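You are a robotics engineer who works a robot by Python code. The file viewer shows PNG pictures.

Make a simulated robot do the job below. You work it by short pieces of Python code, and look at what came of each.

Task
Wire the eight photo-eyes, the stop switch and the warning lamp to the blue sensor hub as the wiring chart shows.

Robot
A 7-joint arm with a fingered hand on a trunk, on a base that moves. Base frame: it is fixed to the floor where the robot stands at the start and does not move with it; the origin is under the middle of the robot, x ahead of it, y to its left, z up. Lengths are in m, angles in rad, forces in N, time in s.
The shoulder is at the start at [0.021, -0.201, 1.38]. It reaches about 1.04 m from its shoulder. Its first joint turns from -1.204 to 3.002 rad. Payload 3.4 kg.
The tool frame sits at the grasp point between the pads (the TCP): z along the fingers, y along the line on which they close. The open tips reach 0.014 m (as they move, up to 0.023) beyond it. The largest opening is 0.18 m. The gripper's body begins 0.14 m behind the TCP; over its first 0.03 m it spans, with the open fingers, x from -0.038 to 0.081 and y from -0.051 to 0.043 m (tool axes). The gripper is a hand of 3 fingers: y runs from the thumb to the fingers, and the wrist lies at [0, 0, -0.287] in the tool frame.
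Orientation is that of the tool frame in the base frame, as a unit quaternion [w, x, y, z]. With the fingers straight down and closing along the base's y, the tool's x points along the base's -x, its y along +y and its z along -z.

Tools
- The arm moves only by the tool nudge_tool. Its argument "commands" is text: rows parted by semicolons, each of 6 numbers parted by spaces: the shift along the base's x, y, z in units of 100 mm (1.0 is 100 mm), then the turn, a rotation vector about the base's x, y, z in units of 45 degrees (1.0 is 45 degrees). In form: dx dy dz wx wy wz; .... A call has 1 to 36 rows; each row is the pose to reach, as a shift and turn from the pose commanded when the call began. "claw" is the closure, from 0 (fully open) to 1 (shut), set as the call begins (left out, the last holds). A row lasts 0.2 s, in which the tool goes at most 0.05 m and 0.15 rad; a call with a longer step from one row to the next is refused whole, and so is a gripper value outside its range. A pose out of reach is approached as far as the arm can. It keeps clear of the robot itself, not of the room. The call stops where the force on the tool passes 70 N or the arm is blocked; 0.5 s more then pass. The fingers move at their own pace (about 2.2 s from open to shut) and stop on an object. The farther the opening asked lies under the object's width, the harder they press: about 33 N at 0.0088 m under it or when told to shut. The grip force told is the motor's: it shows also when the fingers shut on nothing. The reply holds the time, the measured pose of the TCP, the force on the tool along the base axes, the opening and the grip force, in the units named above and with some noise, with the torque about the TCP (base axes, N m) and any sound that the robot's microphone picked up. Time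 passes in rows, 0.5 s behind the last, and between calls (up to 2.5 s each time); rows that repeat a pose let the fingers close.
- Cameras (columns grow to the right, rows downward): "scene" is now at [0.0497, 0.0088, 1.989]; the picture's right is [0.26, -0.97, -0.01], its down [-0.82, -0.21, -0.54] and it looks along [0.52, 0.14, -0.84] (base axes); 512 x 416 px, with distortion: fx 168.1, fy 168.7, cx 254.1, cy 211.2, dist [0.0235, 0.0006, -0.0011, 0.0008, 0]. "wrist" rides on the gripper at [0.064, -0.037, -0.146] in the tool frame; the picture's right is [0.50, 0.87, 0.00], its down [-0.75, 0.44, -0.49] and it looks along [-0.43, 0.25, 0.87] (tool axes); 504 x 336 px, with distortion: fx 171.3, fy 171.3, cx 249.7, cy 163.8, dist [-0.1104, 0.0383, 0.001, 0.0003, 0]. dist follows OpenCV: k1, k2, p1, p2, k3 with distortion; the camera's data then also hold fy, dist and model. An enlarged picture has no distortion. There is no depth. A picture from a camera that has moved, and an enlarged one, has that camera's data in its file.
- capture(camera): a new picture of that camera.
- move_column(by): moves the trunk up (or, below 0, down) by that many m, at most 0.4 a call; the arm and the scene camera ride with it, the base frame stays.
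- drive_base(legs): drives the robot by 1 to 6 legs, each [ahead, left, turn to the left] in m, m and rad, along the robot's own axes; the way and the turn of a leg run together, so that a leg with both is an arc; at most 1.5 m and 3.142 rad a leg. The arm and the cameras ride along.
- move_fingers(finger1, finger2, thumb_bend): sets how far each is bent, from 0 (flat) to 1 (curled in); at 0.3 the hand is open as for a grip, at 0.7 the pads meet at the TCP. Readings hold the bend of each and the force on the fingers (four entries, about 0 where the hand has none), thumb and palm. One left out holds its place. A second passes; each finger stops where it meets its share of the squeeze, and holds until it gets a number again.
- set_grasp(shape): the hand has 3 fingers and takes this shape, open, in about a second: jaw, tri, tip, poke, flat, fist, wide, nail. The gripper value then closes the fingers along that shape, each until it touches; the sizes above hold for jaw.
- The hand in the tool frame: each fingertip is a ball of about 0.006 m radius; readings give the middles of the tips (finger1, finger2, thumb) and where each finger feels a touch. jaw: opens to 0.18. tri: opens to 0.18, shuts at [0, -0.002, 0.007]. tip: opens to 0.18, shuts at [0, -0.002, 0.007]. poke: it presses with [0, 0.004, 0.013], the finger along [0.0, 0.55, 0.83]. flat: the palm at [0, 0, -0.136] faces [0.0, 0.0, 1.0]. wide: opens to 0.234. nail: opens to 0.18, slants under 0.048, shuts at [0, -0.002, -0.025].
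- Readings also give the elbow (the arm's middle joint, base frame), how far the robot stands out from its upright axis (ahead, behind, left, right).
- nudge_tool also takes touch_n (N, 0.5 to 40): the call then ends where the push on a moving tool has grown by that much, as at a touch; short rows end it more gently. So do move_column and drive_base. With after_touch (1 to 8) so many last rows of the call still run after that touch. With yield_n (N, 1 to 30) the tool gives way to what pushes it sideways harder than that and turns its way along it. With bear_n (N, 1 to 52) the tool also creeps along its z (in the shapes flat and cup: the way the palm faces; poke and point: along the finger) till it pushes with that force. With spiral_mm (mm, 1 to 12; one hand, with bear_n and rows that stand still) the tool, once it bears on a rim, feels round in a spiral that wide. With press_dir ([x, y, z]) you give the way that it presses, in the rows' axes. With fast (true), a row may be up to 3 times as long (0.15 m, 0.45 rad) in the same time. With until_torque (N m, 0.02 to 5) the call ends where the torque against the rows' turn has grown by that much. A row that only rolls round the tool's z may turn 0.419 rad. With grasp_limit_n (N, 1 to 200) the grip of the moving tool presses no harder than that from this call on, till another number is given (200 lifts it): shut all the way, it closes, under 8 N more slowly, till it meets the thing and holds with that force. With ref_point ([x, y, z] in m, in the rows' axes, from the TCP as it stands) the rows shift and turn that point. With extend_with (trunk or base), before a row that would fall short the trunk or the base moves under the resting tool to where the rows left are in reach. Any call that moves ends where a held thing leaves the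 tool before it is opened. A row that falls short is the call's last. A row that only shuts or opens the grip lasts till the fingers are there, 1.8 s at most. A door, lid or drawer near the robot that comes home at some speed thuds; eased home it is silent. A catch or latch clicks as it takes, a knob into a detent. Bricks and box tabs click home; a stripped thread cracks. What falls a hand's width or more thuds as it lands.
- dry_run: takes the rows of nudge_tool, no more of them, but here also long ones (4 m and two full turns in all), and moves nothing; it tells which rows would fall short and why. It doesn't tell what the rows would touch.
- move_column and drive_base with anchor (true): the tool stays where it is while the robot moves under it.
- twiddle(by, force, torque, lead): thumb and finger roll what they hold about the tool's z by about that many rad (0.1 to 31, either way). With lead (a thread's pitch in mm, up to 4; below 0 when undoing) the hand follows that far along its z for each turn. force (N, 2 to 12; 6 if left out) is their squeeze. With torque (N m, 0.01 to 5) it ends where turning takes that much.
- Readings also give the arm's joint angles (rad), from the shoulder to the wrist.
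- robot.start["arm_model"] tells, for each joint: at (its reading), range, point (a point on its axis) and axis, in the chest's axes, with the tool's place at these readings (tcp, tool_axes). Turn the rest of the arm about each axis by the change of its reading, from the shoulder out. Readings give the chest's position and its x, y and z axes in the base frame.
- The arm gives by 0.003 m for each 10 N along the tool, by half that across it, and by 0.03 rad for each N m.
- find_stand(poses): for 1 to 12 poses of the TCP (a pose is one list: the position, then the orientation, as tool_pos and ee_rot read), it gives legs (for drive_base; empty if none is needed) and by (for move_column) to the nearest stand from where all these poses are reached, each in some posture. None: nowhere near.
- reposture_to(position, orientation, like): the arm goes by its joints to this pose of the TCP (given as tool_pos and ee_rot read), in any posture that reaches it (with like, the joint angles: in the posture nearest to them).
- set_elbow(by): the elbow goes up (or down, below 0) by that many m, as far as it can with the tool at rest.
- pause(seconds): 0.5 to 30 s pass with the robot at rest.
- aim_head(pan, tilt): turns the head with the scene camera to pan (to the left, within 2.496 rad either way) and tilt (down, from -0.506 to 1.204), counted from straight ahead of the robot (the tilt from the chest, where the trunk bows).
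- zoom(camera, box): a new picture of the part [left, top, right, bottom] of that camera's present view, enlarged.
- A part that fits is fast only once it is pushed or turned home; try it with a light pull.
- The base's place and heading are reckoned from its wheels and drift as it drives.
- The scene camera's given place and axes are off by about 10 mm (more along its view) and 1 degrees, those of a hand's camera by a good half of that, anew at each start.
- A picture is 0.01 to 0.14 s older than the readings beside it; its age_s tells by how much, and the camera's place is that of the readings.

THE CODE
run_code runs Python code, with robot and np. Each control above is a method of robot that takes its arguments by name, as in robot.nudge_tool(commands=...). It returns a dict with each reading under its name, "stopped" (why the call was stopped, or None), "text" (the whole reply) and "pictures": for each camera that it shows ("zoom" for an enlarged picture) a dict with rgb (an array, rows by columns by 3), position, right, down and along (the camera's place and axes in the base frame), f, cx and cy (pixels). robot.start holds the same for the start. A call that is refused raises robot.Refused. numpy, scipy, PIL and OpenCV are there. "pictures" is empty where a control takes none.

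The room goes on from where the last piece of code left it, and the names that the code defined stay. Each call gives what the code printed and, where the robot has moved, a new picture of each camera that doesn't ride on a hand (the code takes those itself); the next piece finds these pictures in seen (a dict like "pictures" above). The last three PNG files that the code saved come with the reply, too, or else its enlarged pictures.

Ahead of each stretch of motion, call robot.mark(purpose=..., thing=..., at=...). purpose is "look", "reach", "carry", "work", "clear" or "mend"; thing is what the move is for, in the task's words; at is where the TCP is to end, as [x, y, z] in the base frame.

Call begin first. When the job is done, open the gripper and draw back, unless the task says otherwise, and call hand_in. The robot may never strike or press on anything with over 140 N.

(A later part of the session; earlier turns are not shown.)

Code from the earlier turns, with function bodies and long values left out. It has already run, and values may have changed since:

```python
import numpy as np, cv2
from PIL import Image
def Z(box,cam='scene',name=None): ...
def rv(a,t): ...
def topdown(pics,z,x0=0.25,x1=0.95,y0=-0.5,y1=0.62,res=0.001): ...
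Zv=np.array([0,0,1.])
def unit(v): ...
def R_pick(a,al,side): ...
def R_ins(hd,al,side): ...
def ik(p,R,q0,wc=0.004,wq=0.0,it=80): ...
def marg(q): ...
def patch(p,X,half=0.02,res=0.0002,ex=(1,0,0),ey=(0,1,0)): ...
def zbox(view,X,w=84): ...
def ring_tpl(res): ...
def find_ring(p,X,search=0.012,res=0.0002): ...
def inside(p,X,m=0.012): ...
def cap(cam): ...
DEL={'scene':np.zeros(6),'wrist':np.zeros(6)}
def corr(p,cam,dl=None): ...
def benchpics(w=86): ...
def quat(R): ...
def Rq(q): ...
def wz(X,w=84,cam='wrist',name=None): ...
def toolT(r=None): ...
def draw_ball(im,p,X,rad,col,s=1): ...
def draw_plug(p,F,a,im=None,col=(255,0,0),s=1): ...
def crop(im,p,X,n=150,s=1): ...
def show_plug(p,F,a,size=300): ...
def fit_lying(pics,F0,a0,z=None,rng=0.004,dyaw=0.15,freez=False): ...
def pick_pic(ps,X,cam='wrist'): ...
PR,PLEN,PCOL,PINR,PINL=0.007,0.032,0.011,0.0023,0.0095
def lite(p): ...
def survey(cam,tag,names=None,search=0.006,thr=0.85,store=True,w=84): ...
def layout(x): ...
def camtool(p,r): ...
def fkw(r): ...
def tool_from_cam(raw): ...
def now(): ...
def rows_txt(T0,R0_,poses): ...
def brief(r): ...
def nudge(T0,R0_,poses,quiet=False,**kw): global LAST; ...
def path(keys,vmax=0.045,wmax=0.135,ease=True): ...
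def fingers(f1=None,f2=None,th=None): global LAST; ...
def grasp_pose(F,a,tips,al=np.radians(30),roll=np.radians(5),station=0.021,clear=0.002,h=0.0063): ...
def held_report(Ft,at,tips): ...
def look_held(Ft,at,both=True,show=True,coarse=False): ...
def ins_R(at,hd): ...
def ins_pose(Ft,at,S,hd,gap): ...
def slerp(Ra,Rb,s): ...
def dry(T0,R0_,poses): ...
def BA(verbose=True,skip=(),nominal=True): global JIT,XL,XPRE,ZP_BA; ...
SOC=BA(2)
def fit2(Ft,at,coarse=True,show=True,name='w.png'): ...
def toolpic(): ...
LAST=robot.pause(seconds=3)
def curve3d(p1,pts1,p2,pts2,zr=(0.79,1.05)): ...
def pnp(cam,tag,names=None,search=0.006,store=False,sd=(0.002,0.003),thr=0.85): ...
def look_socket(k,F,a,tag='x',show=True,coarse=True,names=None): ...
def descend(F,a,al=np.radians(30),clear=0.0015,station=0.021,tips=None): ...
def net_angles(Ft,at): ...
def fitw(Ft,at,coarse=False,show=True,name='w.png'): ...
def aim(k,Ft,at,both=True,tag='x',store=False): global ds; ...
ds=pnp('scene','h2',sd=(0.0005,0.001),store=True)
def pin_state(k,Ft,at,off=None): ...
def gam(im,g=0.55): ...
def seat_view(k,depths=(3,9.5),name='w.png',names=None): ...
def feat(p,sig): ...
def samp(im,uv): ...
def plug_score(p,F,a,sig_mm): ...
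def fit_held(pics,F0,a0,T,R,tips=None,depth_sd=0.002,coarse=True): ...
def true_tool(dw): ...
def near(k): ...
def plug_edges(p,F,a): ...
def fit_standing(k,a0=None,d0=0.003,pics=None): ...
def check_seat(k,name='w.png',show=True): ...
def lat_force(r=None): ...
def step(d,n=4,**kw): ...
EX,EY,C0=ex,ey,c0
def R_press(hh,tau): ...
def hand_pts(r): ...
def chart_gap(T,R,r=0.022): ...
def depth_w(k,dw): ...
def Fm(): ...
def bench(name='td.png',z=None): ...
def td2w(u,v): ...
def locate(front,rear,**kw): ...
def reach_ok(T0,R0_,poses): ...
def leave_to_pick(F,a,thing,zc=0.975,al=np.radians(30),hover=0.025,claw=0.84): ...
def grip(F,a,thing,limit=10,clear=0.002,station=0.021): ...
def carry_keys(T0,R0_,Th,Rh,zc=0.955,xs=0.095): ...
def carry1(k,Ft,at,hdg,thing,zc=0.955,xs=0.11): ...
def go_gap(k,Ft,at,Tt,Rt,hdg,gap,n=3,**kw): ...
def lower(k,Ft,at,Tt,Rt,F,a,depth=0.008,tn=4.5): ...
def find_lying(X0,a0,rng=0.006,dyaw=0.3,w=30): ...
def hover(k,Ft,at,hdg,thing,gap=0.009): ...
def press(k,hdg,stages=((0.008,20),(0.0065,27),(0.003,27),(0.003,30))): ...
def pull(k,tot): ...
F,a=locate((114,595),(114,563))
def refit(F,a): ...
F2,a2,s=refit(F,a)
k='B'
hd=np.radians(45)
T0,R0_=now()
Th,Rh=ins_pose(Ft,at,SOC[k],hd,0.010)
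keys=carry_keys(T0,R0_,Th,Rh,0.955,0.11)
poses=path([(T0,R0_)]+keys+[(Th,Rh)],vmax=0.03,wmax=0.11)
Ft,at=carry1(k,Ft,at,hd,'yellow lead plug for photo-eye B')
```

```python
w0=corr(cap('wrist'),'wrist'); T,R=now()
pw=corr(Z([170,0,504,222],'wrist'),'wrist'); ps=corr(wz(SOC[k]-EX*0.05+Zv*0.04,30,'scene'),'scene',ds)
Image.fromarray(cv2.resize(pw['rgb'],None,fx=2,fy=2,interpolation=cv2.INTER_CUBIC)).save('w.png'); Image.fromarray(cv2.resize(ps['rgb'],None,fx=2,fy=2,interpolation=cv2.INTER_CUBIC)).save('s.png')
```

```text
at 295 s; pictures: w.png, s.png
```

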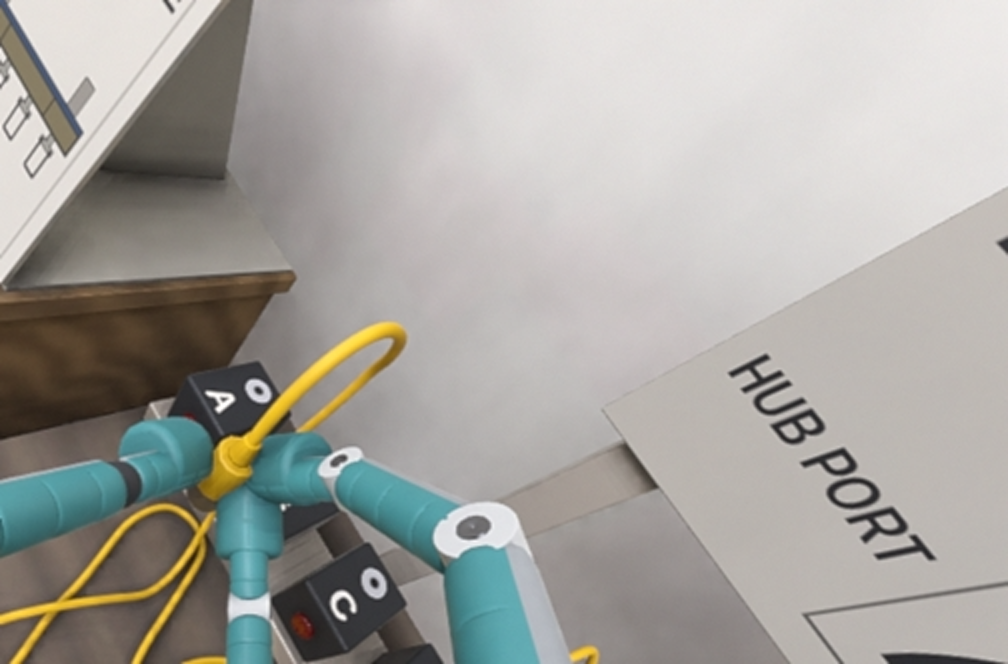

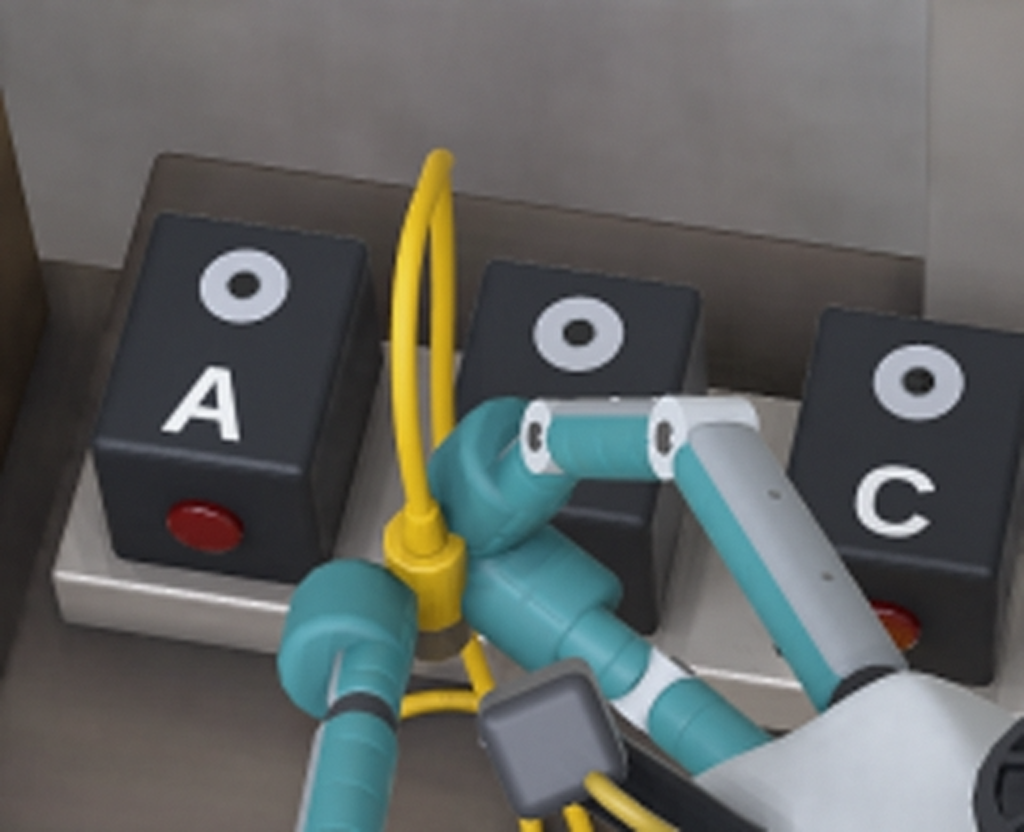

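```python
def hover(k,Ft,at,hdg,thing,gap=0.009,side=0.0):
    T0,R0_=now(); Th,Rh=ins_pose(Ft,at,SOC[k],hdg,gap)
    m=T0+(Th-T0)*np.array([0.75,0.75,0.35])+EY*side
    poses=path([(T0,R0_),(m,slerp(R0_,Rh,0.8)),(Th,Rh)],vmax=0.022,wmax=0.08)
    if not reach_ok(T0,R0_,poses): raise RuntimeError('reach')
    robot.mark(purpose='carry',thing=thing,at=Th.tolist())
    nudge(T0,R0_,poses)
    if LAST['stopped']: raise RuntimeError('stopped')
    return aim(k,Ft,at)
Ft,at,Tt,Rt,F,a=hover(k,Ft,at,hd,'yellow lead plug for photo-eye B',side=0.014)
```

```text
t: 297.4 | tool_pos: [0.7685, 0.47, 0.9102] | force: [-0.2, -0.6, 0.4] | ft_torque: [0.01, -0.01, 0.02] | grip_force: 10.4 | bend: [0.7, 0.71, 0.63] | finger forces: [0.1, 0.0, 0.0, 0.1, 8.4, 0.0] | joint angles: [1.794, 0.166, -2.035, 1.485, -2.587, 0.422, -0.162]
   touch: [-, -, [0.0013, -0.0172, 0.0066]]
   joints allow a turn about the tool's z of: [5.236, -3.316]
   pnp wrist 1 [-1.3  0.1 -0.3 -0.  -0.6 -0.1] rms 0.02
   wrist only: tip-hole [-0.3  1.7  8.5] axis [-0.002  0.017 -1.   ] score 0.39
   both: tip-hole [0.9 2.6 6.2] axis [ 0.004  0.033 -0.999] score [0.39, 0.39]
   in hand F [-0.0195 -0.0104  0.0225] a [-0.8547 -0.0404  0.5176] tilt 31.2 stations [28.3 21.1 24.3] radii [10.9 12.1 12. ]
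at 298 s; pictures: scene, w.png
```

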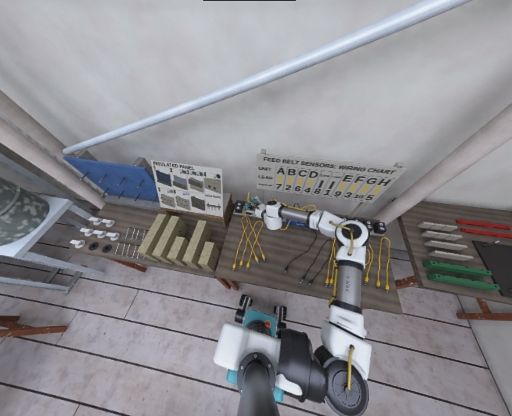

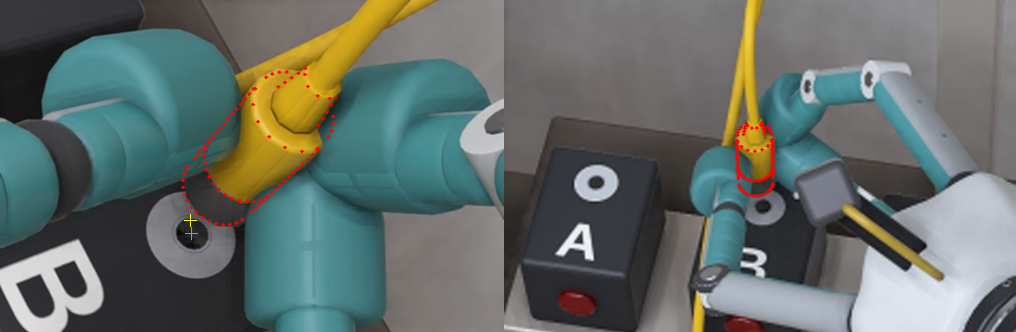

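```python
print((ds-DEL['scene'])*1000)
ds=pnp('scene','x',names=[n for n in near(k)])
Ft0=np.array([-0.0185,-0.0101,0.0199]); at0=unit([-0.8687,-0.0186,0.4951])
Ft,at,Tt,Rt,F,a=aim(k,Ft0,at0)
```

```text
[-0.0004  0.0322  0.0186 -0.1432  0.0079  0.0731]
   pnp scene 1 [ 0.   0.   0.  -0.1  0.  -0. ] rms 0.0
   pnp wrist 1 [-1.3  0.1 -0.3 -0.  -0.6 -0.1] rms 0.02
   wrist only: tip-hole [-0.5  1.6  8.7] axis [-0.009  0.016 -1.   ] score 0.38
   both: tip-hole [1.2 2.8 5.6] axis [ 0.     0.032 -0.999] score [0.39, 0.4]
   in hand F [-0.0199 -0.0103  0.0232] a [-0.8566 -0.0423  0.5143] tilt 30.9 stations [28.9 21.7 24.9] radii [10.8 12.1 12.3]
at 298 s; pictures: w.png
```

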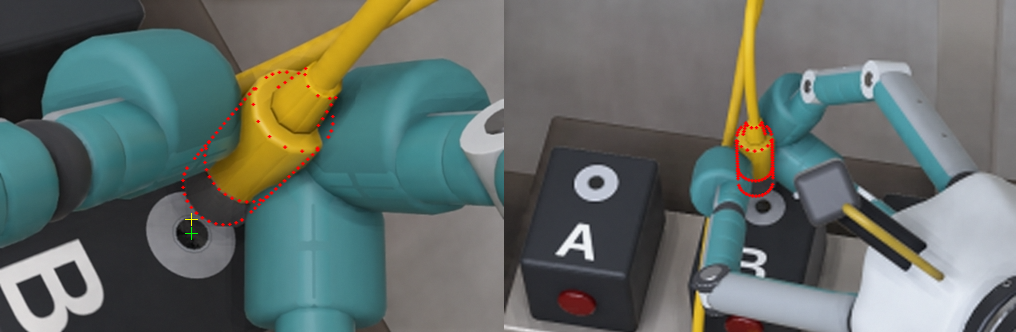

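```python
Ft,at,Tt,Rt,F,a=aim(k,Ft0,at0,both=False)
robot.mark(purpose='carry',thing='yellow lead plug for photo-eye B',at=ins_pose(Ft,at,SOC[k],hd,-0.004)[0].tolist())
go_gap(k,Ft,at,Tt,Rt,hd,0.0025,n=2)
Ft,at,Tt,Rt,F,a=aim(k,Ft,at,both=False)
e=(F+a*PINL-SOC[k])
if np.linalg.norm(e[:2])<0.0015:
    lower(k,Ft,at,Tt,Rt,F,a)
    Fs,as_,dep,Tt,Rt=check_seat(k)
```

```text
pnp wrist 1 [-1.3  0.1 -0.3 -0.  -0.6 -0.1] rms 0.02
   wrist only: tip-hole [0.7 1.2 8. ] axis [ 0.03   0.012 -0.999] score 0.39
   in hand F [-0.0185 -0.0099  0.0206] a [-0.8539 -0.0081  0.5204] tilt 31.4 stations [26.  18.9 22.8] radii [11.4 11.9 11.5]
t: 299.3 | tool_pos: [0.7689, 0.4697, 0.9035] | force: [-0.4, -0.3, 0.2] | ft_torque: [-0.04, 0.02, 0.03] | grip_force: 9.9 | bend: [0.7, 0.71, 0.63] | finger forces: [0.1, 0.0, 0.1, 0.0, 8.3, 0.1] | joint angles: [1.815, 0.145, -2.073, 1.456, -2.52, 0.38, -0.173]
   touch: [-, -, [0.0011, -0.0169, 0.007]]
   joints allow a turn about the tool's z of: [5.236, -3.491]
   pnp wrist 1 [-1.5  1.4 -0.  -0.5 -0.6 -0.3] rms 0.03
   wrist only: tip-hole [-0.7  0.9  1.7] axis [-0.009  0.011 -1.   ] score 0.42
   in hand F [-0.0186 -0.0102  0.0208] a [-0.8546 -0.0164  0.519 ] tilt 31.3 stations [26.3 19.1 22.9] radii [11.5 12.1 11.4]
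stopped: stopped in row 6: the force on the tool changed by as much as was asked; the commanded pose now lies on the row's line, as far along as the tool got | t: 301.2 | tool_pos: [0.7716, 0.468, 0.8978] | force: [-1.3, -0.1, 2.5] | ft_torque: [0.05, 0.06, 0.03] | grip_force: 10.4 | bend: [0.7, 0.71, 0.63] | finger forces: [0.0, 0.1, 0.0, 0.1, 9.3, 0.0] | joint angles: [1.801, 0.148, -2.072, 1.445, -2.529, 0.374, -0.178]
   touch: [-, -, [0.0002, -0.0167, 0.0067]]
   joints allow a turn about the tool's z of: [5.236, -3.491]
   stopped in row 6: the force on the tool changed by as much as was asked; the commanded pose now lies on the row's line, as far along as the tool got
   stopped: stopped in row 6: the force on the tool changed by as much as was asked; the commanded pose now lies on the row's line, as far along as the tool got
   pnp wrist 1 [-1.7  1.3 -0.  -0.5 -0.6 -0.3] rms 0.03
   standing in B depth mm 5.0 axis [-0.106  0.012 -0.994] lean 6.1 score [0.39, 0.4]
   in hand F [-0.0204 -0.0112  0.0227] a [-0.8849 -0.0844  0.4581] tilt 27.3 stations [31.  23.  25.3] radii [10.5 12.2 12.5]
   contact angles toward tips (f1,f2,thumb) [ 9. 27. 23.]
at 301 s; pictures: scene, w.png
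```

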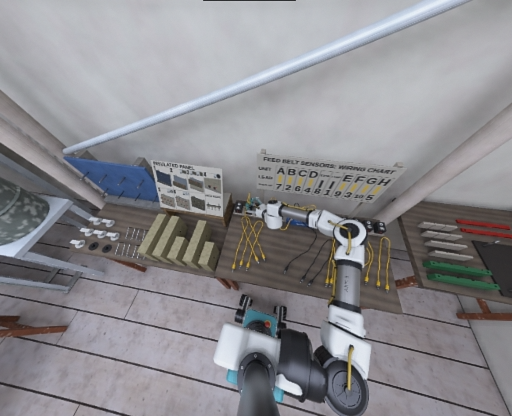

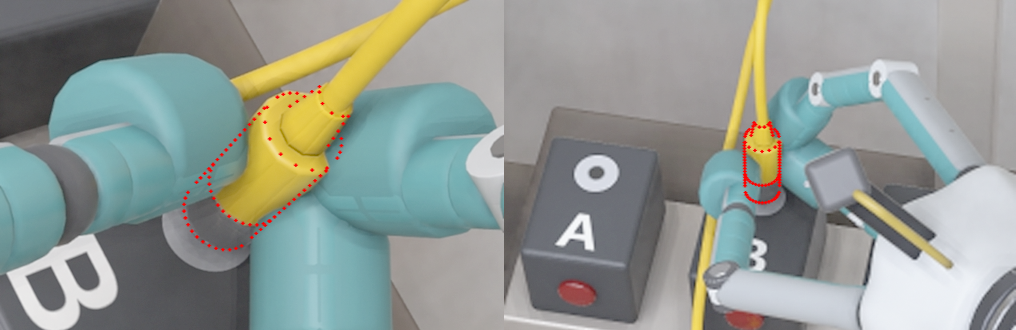

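```python
def press(k,hdg,pre=np.zeros(3),stages=((0.008,20),(0.0065,27),(0.003,27),(0.003,30))):
    hv=np.array([np.cos(hdg),np.sin(hdg),0]); lv=np.array([-hv[1],hv[0],0]); tot=np.zeros(3); snap=False
    T0,R0_=now(); robot.mark(purpose='work',thing='press plug home in socket '+k,at=(T0-Zv*0.007).tolist())
    for i,(dz,lim) in enumerate(stages):
        T0,R0_=now(); f=Fm()
        d=-Zv*dz+(-hv*0.17+lv*0.10)*dz; c=np.clip(f*[1,1,0]*0.0004,-0.0008,0.0008) if i else pre
        n=max(2,int(np.ceil(dz/0.002)))
        nudge(T0,R0_,[(T0+d*s+c*min(1,2*s),R0_) for s in np.arange(1,n+1)/n],claw=1.0,grasp_limit_n=lim); tot+=d
        if 'snap' in str(LAST.get('heard')): snap=True; break
        if LAST['stopped'] or LAST['finger forces'][4]<8 or Fm()[2]>19: break
    print('   snap',snap,'total',(tot*1000).round(1)); return snap,tot
def pull(k,tot):
    T0,R0_=now(); f=Fm(); dz=(f[2]+3.0)*0.00075; d=-tot*[1,1,0]*0.8+Zv*dz
    robot.mark(purpose='work',thing='light pull on plug in socket '+k,at=(T0+d*0.4).tolist())
    nudge(T0,R0_,[(T0+d*s,R0_) for s in (0.4,0.75,1)],claw=1.0,grasp_limit_n=18)
    dw=pnp('wrist','x',names=near(k)); Fs,as_,dep,sc_,q=depth_w(k,dw); print('   pull',Fm(),'depth',round(dep,1),round(sc_,2),as_)
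    Image.fromarray(draw_plug(q,Fs,as_,gam(q['rgb']))).save('w.png'); return Fm()[2],dep
snap,tot=press(k,hd,pre=np.array([-0.0017,0.0003,0]))
if snap: pull(k,tot)
else: check_seat(k)
```

```text
t: 302.5 | tool_pos: [0.7683, 0.4681, 0.8955] | force: [0.1, -1.6, 8.6] | ft_torque: [0.13, -0.01, -0.02] | grip_force: 20.4 | bend: [0.7, 0.71, 0.63] | finger forces: [0.0, 0.0, 0.0, 0.0, 18.5, 0.0] | joint angles: [1.778, 0.159, -2.051, 1.456, -2.557, 0.393, -0.178]
   touch: [-, -, [0.0011, -0.015, 0.0061]]
   joints allow a turn about the tool's z of: [5.236, -3.316]
stopped: stopped in row 4: the held thing left the tool; the commanded pose is now the measured one | t: 304.8 | tool_pos: [0.7693, 0.4617, 0.8856] | force: [-1.3, -5.0, 2.3] | ft_torque: [-0.08, 0.01, 0.02] | grip_force: 0.1 | bend: [0.7, 0.71, 0.67] | finger forces: [0.1, 2.1, 0.1, 0.0, 5.3, 0.0] | joint angles: [1.759, 0.169, -2.046, 1.459, -2.574, 0.403, -0.18]
   touch: [-, [-0.0312, 0.0164, -0.0164], [0.004, -0.0121, 0.0087]]
   joints allow a turn about the tool's z of: [5.236, -3.316]
   stopped in row 4: the held thing left the tool; the commanded pose is now the measured one
   snap False total [ -2.8  -0.7 -14.5]
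   pnp wrist 2 [-1.5  0.7  0.4 -0.3 -0.2  1.1] rms 0.07
   standing in B depth mm 4.0 axis [ 0.021 -0.079 -0.997] lean 4.7 score [0.37, 0.4]
   in hand F [-0.0051 -0.0148  0.0197] a [-0.8741  0.0692  0.4808] tilt 28.7 stations [15.5  8.3 11.5] radii [15.7 21.7 13.2]
   contact angles toward tips (f1,f2,thumb) [18. 30. 61.]
at 305 s; pictures: scene, w.png
```

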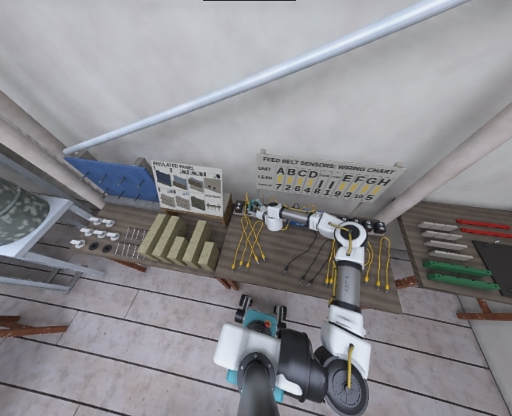

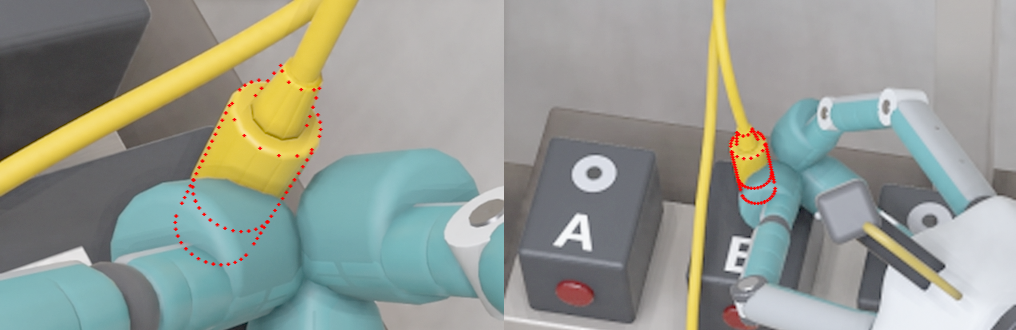

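```python
hv=np.array([np.cos(hd),np.sin(hd),0]); lv=np.array([-hv[1],hv[0],0])
T0,R0_=now(); d=-hv*0.005-lv*0.001+Zv*0.011
robot.mark(purpose='mend',thing='plug standing in photo-eye B',at=(T0+d).tolist())
nudge(T0,R0_,[(T0+d*[1,1,0.3],R0_),(T0+d,R0_)],grasp_limit_n=10)
fingers(0.70,0.70,0.595)
Fs,as_,dep,Tt,Rt=check_seat(k)
```

```text
t: 306.1 | tool_pos: [0.766, 0.4604, 0.8948] | force: [0.4, -0.1, -1.1] | ft_torque: [0.01, 0.06, 0.0] | grip_force: 11.0 | bend: [0.7, 0.71, 0.72] | finger forces: [0.0, 0.1, 0.0, 0.1, 0.1, 0.0] | joint angles: [1.78, 0.182, -2.044, 1.484, -2.555, 0.407, -0.187]
   joints allow a turn about the tool's z of: [5.236, -3.316]
t: 307.6 | tool_pos: [0.766, 0.4605, 0.895] | force: [-0.1, -0.6, -0.8] | mean force: [-0.13, -0.53, -0.07] | ft_torque: [0.0, -0.01, 0.01] | grip_force: 0.0 | bend: [0.7, 0.7, 0.61] | finger forces: [0.1, 0.0, 0.0, 0.1, 0.0, 0.0] | joint angles: [1.78, 0.182, -2.044, 1.484, -2.555, 0.407, -0.187]
   tips [[0.0066, 0.003, 0.0071], [-0.0067, 0.0043, 0.0069], [-0.0003, -0.0256, 0.0071]] gap 0.0147
   pnp wrist 2 [-1.5 -0.3  0.5  0.1 -0.2  1.6] rms 0.1
   standing in B depth mm 5.8 axis [-0.002 -0.065 -0.998] lean 3.7 score [0.52, 0.49]
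   in hand F [-0.0132 -0.0128  0.0283] a [-0.8791  0.0455  0.4744] tilt 28.3 stations [26.7 15.1 21.9] radii [19.4 23.8 17.2]
   contact angles toward tips (f1,f2,thumb) [32. 42. 63.]
at 308 s; pictures: scene, w.png
```

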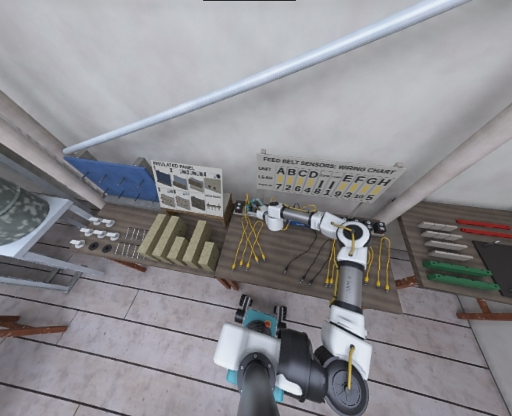

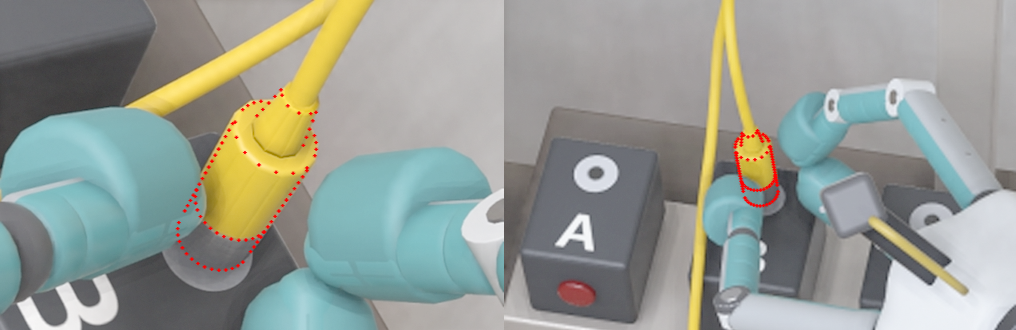

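```python
FT_DEEP=np.array([-0.0200,-0.0108,0.0178]); AT0=unit([-0.868,0,0.497])
def regrip_pose(Fs,as_,hdg,FtD=FT_DEEP):
    R=ins_R(AT0,hdg); M=Fs-as_*0.023; Mt=FtD-AT0*0.023
    return M-R@Mt,R
Tg,Rg=regrip_pose(Fs,as_,hd); print((Tg-Tt)*1000)
d=Tg-Tt; dl=(d@lv)*lv+(d@Zv)*Zv
robot.mark(purpose='mend',thing='plug standing in photo-eye B',at=Tg.tolist())
nudge(Tt,Rt,[(Tt+dl+(d-dl)*0.2,Rg),(Tt+dl+(d-dl)*0.65,Rg),(Tg,Rg)])
Fs,as_,dep,Tt,Rt=check_seat(k)
```

```text
[ 6.9151 11.4072  0.2799]
t: 308.8 | tool_pos: [0.7715, 0.4703, 0.8957] | force: [0.5, -0.6, -1.1] | ft_torque: [-0.02, 0.01, 0.02] | grip_force: 0.2 | bend: [0.7, 0.7, 0.59] | finger forces: [0.0, 0.0, 0.1, 0.0, 0.0, 0.0] | joint angles: [1.749, 0.166, -2.012, 1.452, -2.59, 0.417, -0.185]
   joints allow a turn about the tool's z of: [5.236, -3.316]
   pnp wrist 1 [-1.3 -0.2 -0.4  0.1 -0.5 -0.1] rms 0.02
   standing in B depth mm 6.8 axis [-0.038 -0.086 -0.996] lean 5.4 score [0.6, 0.67]
   in hand F [-0.0222 -0.0105  0.0182] a [-0.9074  0.0318  0.419 ] tilt 24.8 stations [30.4 18.4 25. ] radii [14.6 15.8 19.7]
   contact angles toward tips (f1,f2,thumb) [-8.  8.  8.]
at 309 s; pictures: scene, w.png
```

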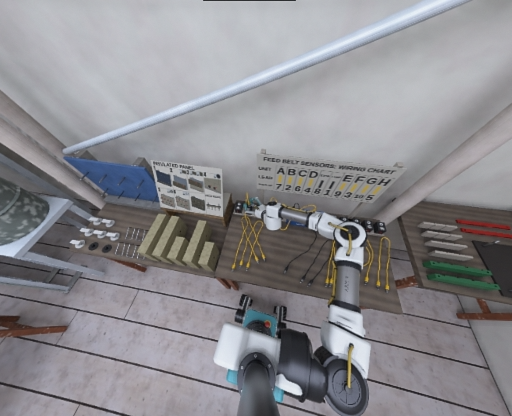

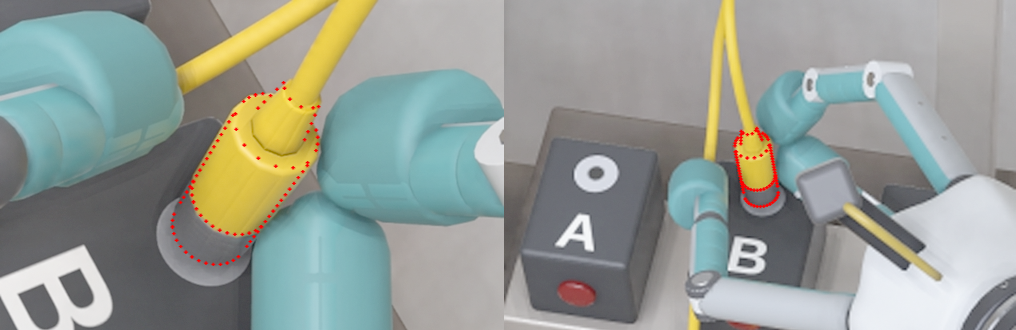

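```python
T0,R0_=now(); d=hv*0.0012-Zv*0.002
nudge(T0,R0_,[(T0+d,R0_)]*5,claw=1.0,grasp_limit_n=12)
Fs,as_,dep,Tt,Rt=check_seat(k)
```

```text
t: 310.4 | tool_pos: [0.7727, 0.4722, 0.8944] | force: [-0.4, -0.1, 0.2] | mean force: [0.33, -0.05, 0.08] | ft_torque: [-0.01, -0.01, -0.03] | grip_force: 8.3 | bend: [0.71, 0.71, 0.62] | finger forces: [0.1, 0.1, 0.1, 0.1, 8.2, 0.0] | joint angles: [1.742, 0.164, -2.011, 1.447, -2.594, 0.417, -0.185]
   touch: [-, -, [0.0, -0.0178, 0.0058]]
   joints allow a turn about the tool's z of: [5.236, -3.316]
   pnp wrist 2 [-2.  -0.2 -1.1  0.1 -0.4  1.6] rms 0.09
   standing in B depth mm 6.9 axis [-0.015 -0.049 -0.999] lean 2.9 score [0.53, 0.51]
   in hand F [-0.0207 -0.01    0.0152] a [-0.8895  0.0206  0.4565] tilt 27.2 stations [25.2 18.3 23.1] radii [11.2 10.6 11.4]
   contact angles toward tips (f1,f2,thumb) [-22.  -5. -10.]
at 310 s; pictures: scene, w.png
```

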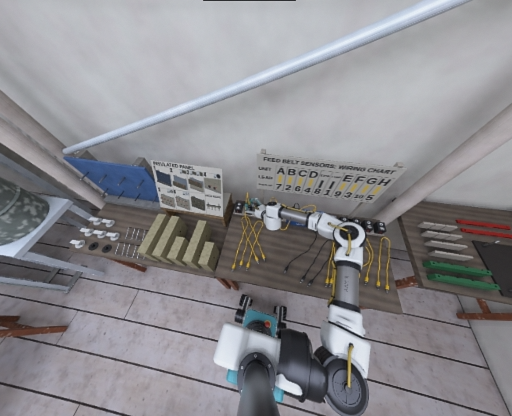

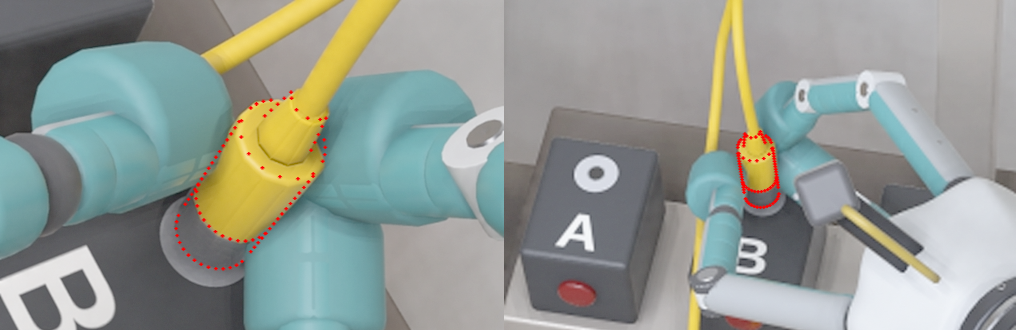

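```python
snap,tot=press(k,hd,pre=np.array([-0.0002,-0.0008,0]),stages=((0.008,20),(0.005,25),(0.003,27),(0.003,30)))
if snap: pull(k,tot)
else: check_seat(k)
```

```text
t: 311.7 | tool_pos: [0.7724, 0.472, 0.8902] | force: [2.0, 2.2, 9.4] | ft_torque: [0.11, 0.04, -0.04] | grip_force: 20.4 | bend: [0.71, 0.71, 0.62] | finger forces: [0.0, 0.1, 0.0, 0.0, 18.3, 0.2] | joint angles: [1.723, 0.171, -1.998, 1.447, -2.615, 0.419, -0.185]
   touch: [-, -, [0.0, -0.0168, 0.0039]]
   joints allow a turn about the tool's z of: [5.236, -3.316]
t: 312.9 | tool_pos: [0.7727, 0.4754, 0.8856] | force: [8.1, 10.8, 6.9] | ft_torque: [-0.05, 0.11, -0.12] | grip_force: 24.7 | bend: [0.73, 0.76, 0.63] | finger forces: [0.0, 0.0, 0.0, 0.1, 0.0, 0.0] | joint angles: [1.712, 0.162, -1.995, 1.435, -2.618, 0.419, -0.187]
   joints allow a turn about the tool's z of: [5.236, -3.316]
   snap False total [ -2.5  -0.6 -13. ]
   pnp wrist 1 [-0.7 -0.1 -0.2  0.1 -0.3 -0.1] rms 0.01
   standing in B depth mm 8.6 axis [ 0.12   0.198 -0.973] lean 13.4 score [0.51, 0.55]
   in hand F [-0.0163 -0.0072  0.0092] a [-0.7354 -0.0592  0.6751] tilt 42.5 stations [15.4 28.9 14.9] radii [ 9.  18.9 11.4]
   contact angles toward tips (f1,f2,thumb) [-59. -42. -33.]
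at 314 s; pictures: scene, w.png
```

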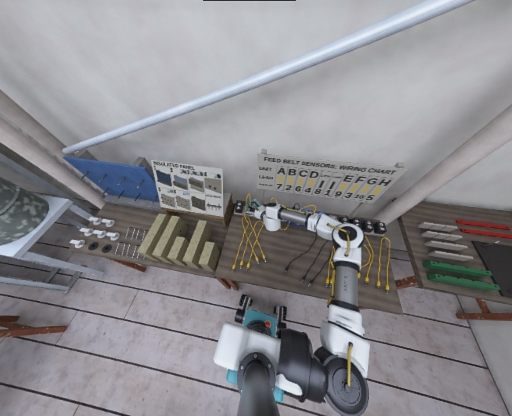

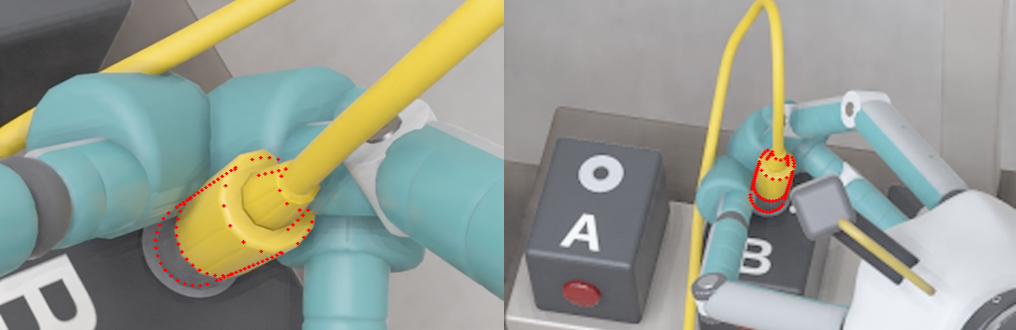

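```python
robot.mark(purpose='mend',thing='plug standing in photo-eye B',at=now()[0].tolist())
fingers(0.70,0.70,0.595)
Fs,as_,dep,Tt,Rt=check_seat(k)
```

```text
t: 315.0 | tool_pos: [0.7729, 0.4725, 0.8877] | force: [4.3, 3.1, 12.3] | mean force: [4.69, 4.53, 7.49] | ft_torque: [-0.36, 0.05, 0.09] | grip_force: 7.1 | bend: [0.7, 0.69, 0.59] | finger forces: [0.0, 13.5, 0.1, 0.0, 0.1, 0.0] | joint angles: [1.726, 0.162, -2.007, 1.438, -2.608, 0.417, -0.194]
   touch: [-, [-0.0367, 0.0179, -0.021], -]
   tips [[0.0065, 0.0042, 0.0077], [-0.0068, 0.003, 0.0097], [-0.0005, -0.0313, 0.0083]] gap 0.02
   pnp wrist 2 [-1.7 -0.3 -0.4  0.2 -0.5  0.5] rms 0.03
   standing in B depth mm 7.9 axis [ 0.038 -0.01  -0.999] lean 2.2 score [0.62, 0.64]
   in hand F [-0.0159 -0.0092  0.0128] a [-0.8569  0.0207  0.5151] tilt 31.0 stations [21.5  9.1 15.9] radii [15.6 12.6 22.2]
   contact angles toward tips (f1,f2,thumb) [-29. -10. -15.]
at 317 s; pictures: scene, w.png
```

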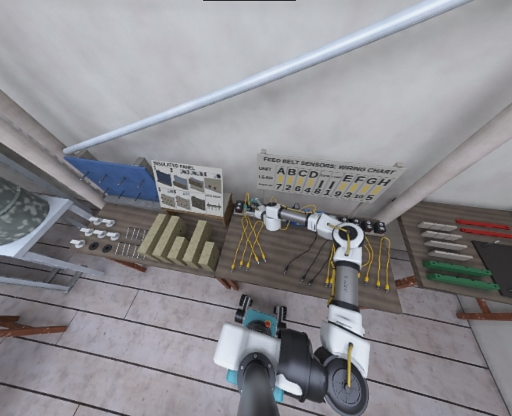

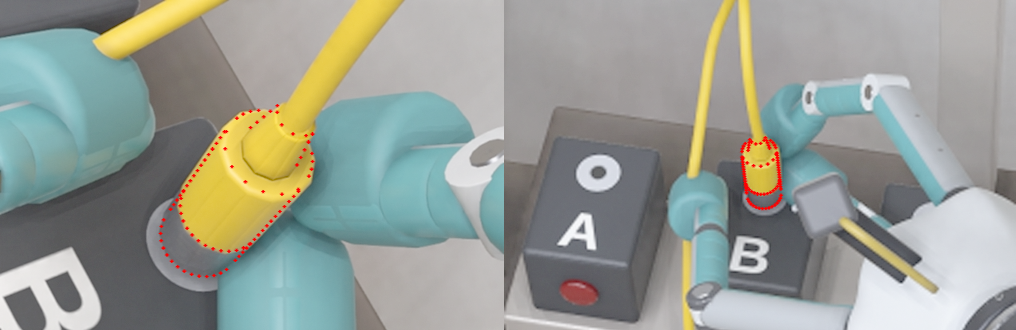

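```python
T0,R0_=now(); d=-hv*0.0012+Zv*0.012+lv*0.0
nudge(T0,R0_,[(T0+d*0.5,R0_),(T0+d,R0_)])
Fs,as_,dep,Tt,Rt=check_seat(k)
```

```text
t: 318.3 | tool_pos: [0.7712, 0.4717, 0.8962] | force: [0.9, 1.7, 7.1] | ft_torque: [-0.11, 0.05, -0.04] | grip_force: 3.5 | bend: [0.7, 0.64, 0.59] | finger forces: [0.0, 6.7, 0.0, 0.0, 0.0, 0.1] | joint angles: [1.742, 0.171, -2.004, 1.457, -2.59, 0.424, -0.197]
   touch: [-, [-0.044, 0.0169, -0.0171], -]
   joints allow a turn about the tool's z of: [5.236, -3.316]
   pnp wrist 2 [-0.6  0.8 -0.5 -0.3 -0.5 -1.2] rms 0.07
   standing in B depth mm 7.3 axis [ 0.059  0.009 -0.998] lean 3.4 score [0.62, 0.65]
   in hand F [-0.0237 -0.0087  0.0189] a [-0.8442  0.0296  0.5353] tilt 32.4 stations [31.1  8.6 25.9] radii [15.4 13.4 22.1]
   contact angles toward tips (f1,f2,thumb) [-27.  -6. -12.]
at 324 s; pictures: scene, w.png
```

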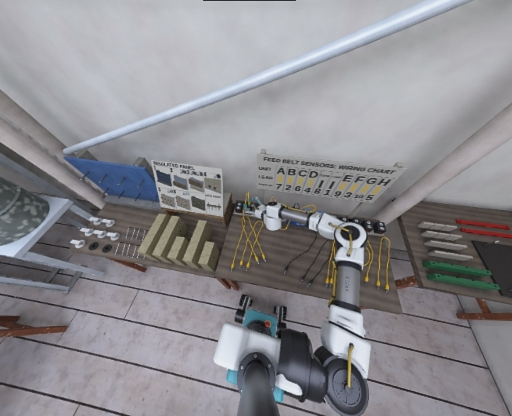

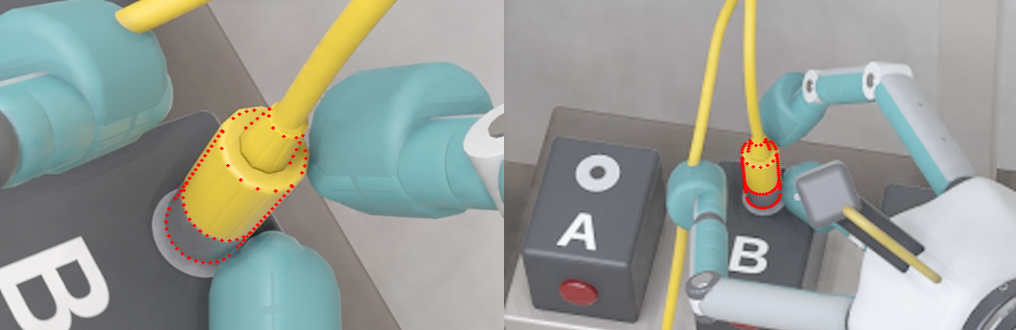

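```python
fingers(0.70,0.70,0.605)
Fs,as_,dep,Tt,Rt=check_seat(k)
```

```text
t: 327.6 | tool_pos: [0.7714, 0.4704, 0.8922] | force: [-1.1, 0.4, 0.4] | mean force: [0.19, 0.96, 2.82] | ft_torque: [0.04, -0.01, 0.0] | grip_force: 0.1 | bend: [0.7, 0.69, 0.6] | finger forces: [0.0, 0.0, 0.0, 0.0, 0.0, 0.0] | joint angles: [1.735, 0.175, -2.0, 1.459, -2.597, 0.426, -0.195]
   tips [[0.0065, 0.0042, 0.0077], [-0.0069, 0.0038, 0.0082], [-0.0003, -0.0284, 0.0076]] gap 0.0189
   pnp wrist 2 [-1.  -0.  -0.2  0.  -0.3  0.7] rms 0.04
   standing in B depth mm 7.7 axis [ 0.032 -0.009 -0.999] lean 1.9 score [0.61, 0.64]
   in hand F [-0.0189 -0.0095  0.0179] a [-0.8599  0.0268  0.5098] tilt 30.7 stations [26.6 14.9 21.7] radii [15.  13.9 18.4]
   contact angles toward tips (f1,f2,thumb) [-15.   5.   0.]
at 333 s; pictures: scene, w.png
```

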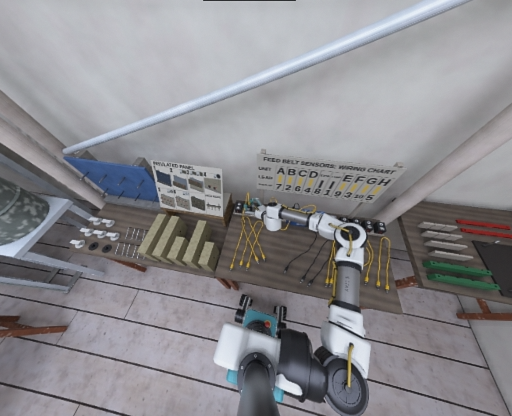

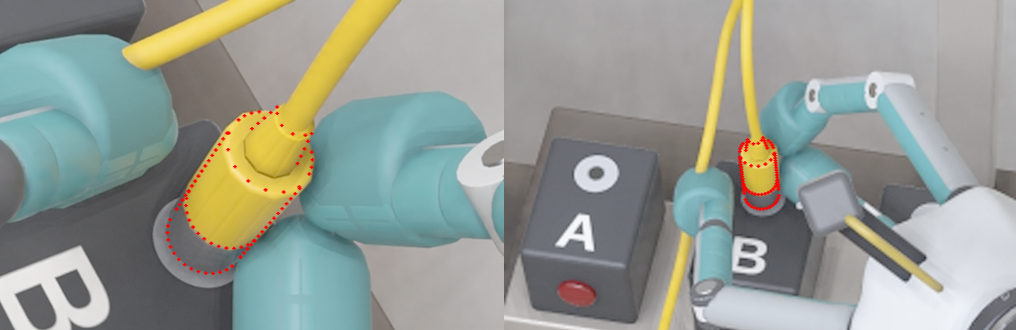

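```python
T0,R0_=now(); d=-hv*0.0006+Zv*0.0025
nudge(T0,R0_,[(T0+d,R0_)]*5,claw=1.0,grasp_limit_n=12)
Fs,as_,dep,Tt,Rt=check_seat(k)
```

```text
t: 338.2 | tool_pos: [0.7721, 0.4704, 0.8941] | force: [1.5, 1.0, 1.0] | mean force: [0.29, 0.21, 0.22] | ft_torque: [-0.03, -0.02, -0.01] | grip_force: 12.2 | bend: [0.71, 0.7, 0.63] | finger forces: [0.0, 0.0, 0.1, 0.0, 11.9, 0.1] | joint angles: [1.754, 0.169, -2.016, 1.468, -2.604, 0.426, -0.166]
   touch: [-, -, [-0.0003, -0.0171, 0.0068]]
   joints allow a turn about the tool's z of: [5.236, -3.316]
   pnp wrist 2 [-2.   0.3  0.8 -0.1 -0.6 -0.4] rms 0.04
   standing in B depth mm 7.7 axis [ 0.045  0.048 -0.998] lean 3.8 score [0.5, 0.48]
   in hand F [-0.0206 -0.0095  0.0191] a [-0.8331 -0.0053  0.5531] tilt 33.6 stations [26.3 18.3 23.6] radii [10.4 12.1 12. ]
   contact angles toward tips (f1,f2,thumb) [-22.   1.  -5.]
at 344 s; pictures: scene, w.png
```

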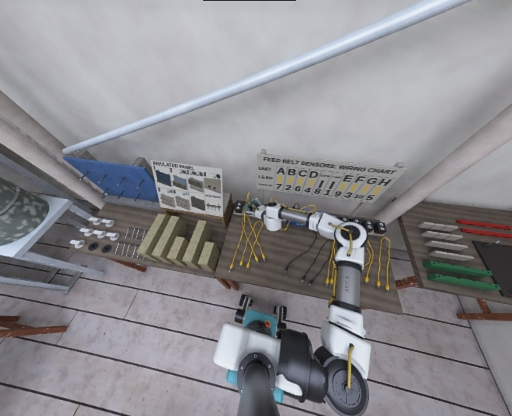

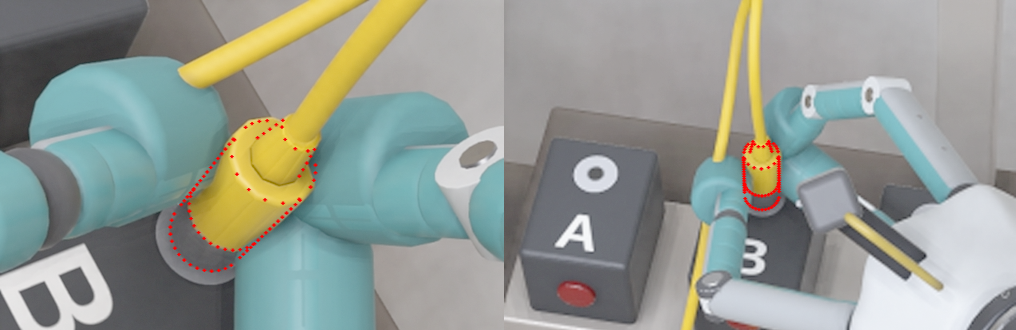

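```python
Ftx,atx=Rt.T@(Fs-Tt),Rt.T@as_
for i in range(2): Ft,at,T,R,im=fitw(Ftx,atx)
print(LAST['fingertips'])
```

```text
in hand F [-0.0204 -0.0095  0.0191] a [-0.8307 -0.0062  0.5567] tilt 33.8 stations [26.7 19.8 23.7] radii [11.9 11.1 11.7]
   score 0.51
   contact angles toward tips (f1,f2,thumb) [-22.   1.  -5.]
   in hand F [-0.0205 -0.0095  0.0193] a [-0.8306 -0.0068  0.5568] tilt 33.8 stations [26.8 19.9 23.8] radii [11.9 11.1 11.7]
   score 0.5
   contact angles toward tips (f1,f2,thumb) [-22.   1.  -5.]
[[0.0031, 0.0005, 0.0075], [-0.0053, 0.0027, 0.0093], [-0.0002, -0.0213, 0.0071]]
at 351 s; pictures: w.png
```

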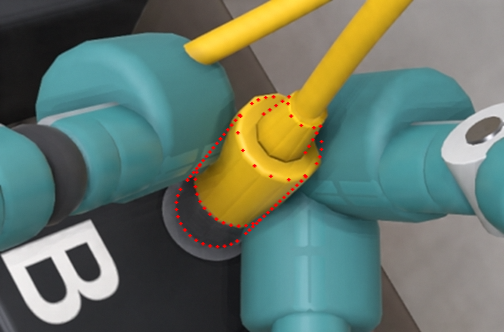

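```python
fingers(0.70,0.70,0.61)
Fs,as_,dep,Tt,Rt=check_seat(k)
PC=np.array([-0.001,-0.0058,0.0075])   # where the lead's neck sits in the pinch
def neck_pose(Fs,as_,R,st=0.0425):
    return (Fs-as_*st)-R@PC
Tn=neck_pose(Fs,as_,Rt); d=Tn-Tt; print(d*1000, 'fwd',d@hv*1000,'left',d@lv*1000)
```

```text
t: 355.2 | tool_pos: [0.7701, 0.4694, 0.8949] | force: [-0.1, 0.0, -0.9] | mean force: [0.26, 0.05, -0.98] | ft_torque: [-0.02, 0.0, 0.04] | grip_force: 0.0 | bend: [0.7, 0.7, 0.6] | finger forces: [0.0, 0.0, 0.1, 0.1, 0.1, 0.0] | joint angles: [1.756, 0.171, -2.016, 1.471, -2.604, 0.426, -0.166]
   tips [[0.006, 0.0034, 0.0067], [-0.0061, 0.0032, 0.0068], [0.0002, -0.027, 0.0068]] gap 0.0154
   pnp wrist 2 [-1.4  0.1 -0.2 -0.  -0.6 -0.4] rms 0.03
   standing in B depth mm 7.3 axis [ 0.062  0.025 -0.998] lean 3.8 score [0.59, 0.66]
   in hand F [-0.0208 -0.0094  0.02  ] a [-0.8364  0.0245  0.5475] tilt 33.2 stations [29.4 19.2 25.2] radii [14.  13.4 17. ]
   contact angles toward tips (f1,f2,thumb) [-17.   4.  -1.]
[-4.4078  2.1543 18.9815] fwd -1.5934647227519703 left 4.640156577879477
at 355 s; pictures: scene, w.png
```

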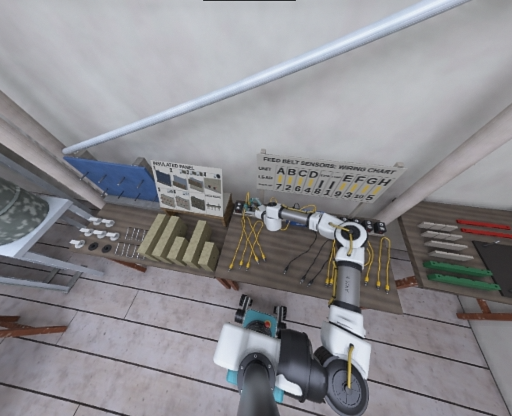

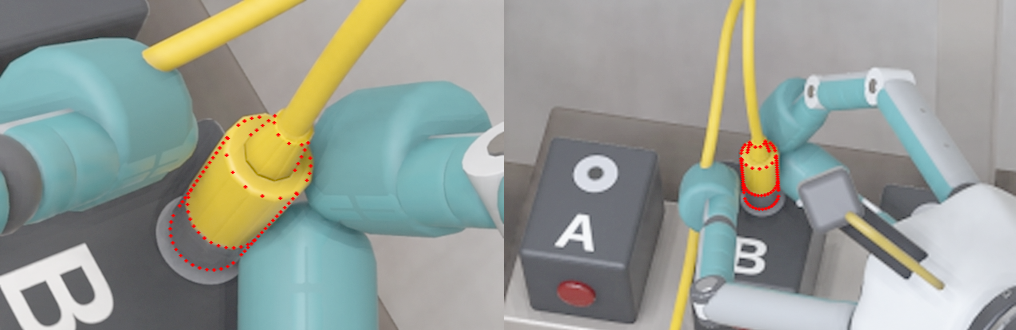

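```python
robot.mark(purpose='mend',thing='plug standing in photo-eye B',at=Tn.tolist())
dv=d*[0,0,1]+hv*(d@hv); dl=d-dv
nudge(Tt,Rt,[(Tt+dv*0.5,Rt),(Tt+dv+dl*0.2,Rt),(Tt+dv+dl,Rt)])
T0,R0_=now(); nudge(T0,R0_,[(T0,R0_)]*5,claw=1.0,grasp_limit_n=10)
print(LAST['fingertips'])
Fs,as_,dep,Tt,Rt=check_seat(k)
```

```text
t: 356.4 | tool_pos: [0.7649, 0.4724, 0.9134] | force: [0.8, -0.6, 0.1] | ft_torque: [-0.03, -0.04, -0.01] | grip_force: 0.0 | bend: [0.7, 0.7, 0.61] | finger forces: [0.0, 0.1, 0.0, 0.0, 0.0, 0.0] | joint angles: [1.796, 0.173, -2.016, 1.496, -2.559, 0.436, -0.176]
   joints allow a turn about the tool's z of: [5.236, -3.491]
t: 358.6 | tool_pos: [0.7653, 0.4726, 0.9135] | force: [0.4, -0.3, 1.3] | mean force: [0.09, -0.4, 0.66] | ft_torque: [0.04, 0.01, 0.0] | grip_force: 7.5 | bend: [0.7, 0.71, 0.66] | finger forces: [0.0, 0.0, 0.0, 0.0, 4.4, 0.1] | joint angles: [1.796, 0.171, -2.018, 1.492, -2.557, 0.435, -0.178]
   touch: [-, -, [0.0001, -0.0104, 0.0077]]
   joints allow a turn about the tool's z of: [5.236, -3.491]
[[0.0056, -0.0004, 0.008], [-0.0018, 0.0008, 0.0087], [0.0004, -0.0142, 0.0068]]
   pnp wrist 1 [-2.5 -0.4 -0.6  0.2 -0.8 -0.1] rms 0.03
   standing in B depth mm 6.7 axis [ 0.042 -0.055 -0.998] lean 3.9 score [0.39, 0.35]
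   in hand F [-0.0363 -0.005   0.0297] a [-0.8711  0.0665  0.4865] tilt 29.1 stations [46.7 39.9 43.7] radii [7.9 8.7 6.6]
   contact angles toward tips (f1,f2,thumb) [-4. 20. 11.]
at 359 s; pictures: scene, w.png
```

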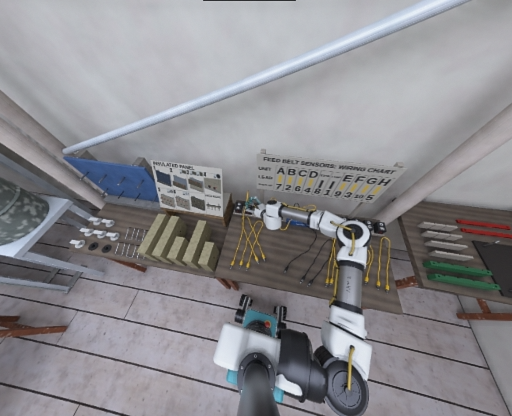

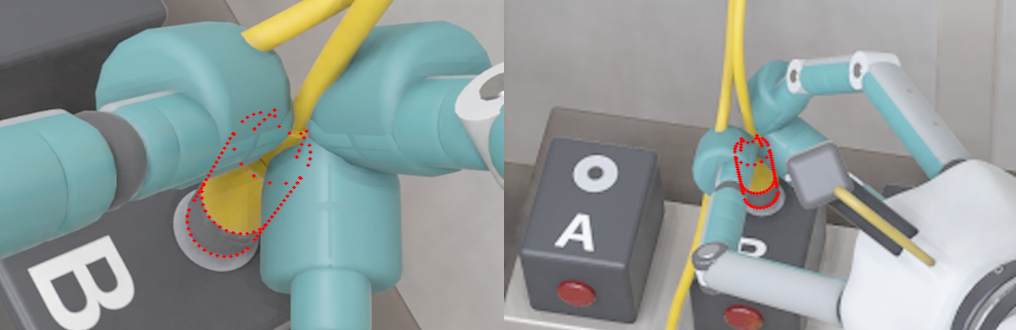

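```python
T0,R0_=now(); c=as_*[1,1,0]*0.045*0.6; d=-Zv*0.008-hv*0.0005
robot.mark(purpose='work',thing='press plug home in socket B',at=(T0+d).tolist())
nudge(T0,R0_,[(T0+c*min(1,2*s)+d*s,R0_) for s in (0.25,0.5,0.75,1)]); print(LAST['fingertips'])
Fs,as_,dep,Tt,Rt=check_seat(k)
```

```text
t: 359.9 | tool_pos: [0.7671, 0.4714, 0.9109] | force: [-0.7, 0.2, 8.4] | ft_torque: [0.11, 0.02, -0.01] | grip_force: 9.9 | bend: [0.7, 0.71, 0.66] | finger forces: [0.0, 0.0, 0.0, 0.0, 7.9, 0.1] | joint angles: [1.777, 0.176, -2.009, 1.487, -2.576, 0.433, -0.178]
   touch: [-, -, [0.0002, -0.0104, 0.0079]]
   joints allow a turn about the tool's z of: [5.236, -3.316]
   heard: snap
[[0.006, -0.0014, 0.0088], [-0.0004, 0.0016, 0.0085], [-0.0003, -0.0132, 0.0069]]
   pnp wrist 1 [-2.2  0.1 -0.4  0.  -0.8 -0.2] rms 0.03
   standing in B depth mm 9.9 axis [ 0.032 -0.045 -0.998] lean 3.2 score [0.37, 0.34]
   in hand F [-0.0357 -0.0061  0.0302] a [-0.8743  0.053   0.4824] tilt 28.8 stations [46.6 41.  42.6] radii [ 7.3 10.1  5.9]
   contact angles toward tips (f1,f2,thumb) [ 1. 23. 16.]
at 360 s; pictures: scene, w.png
```

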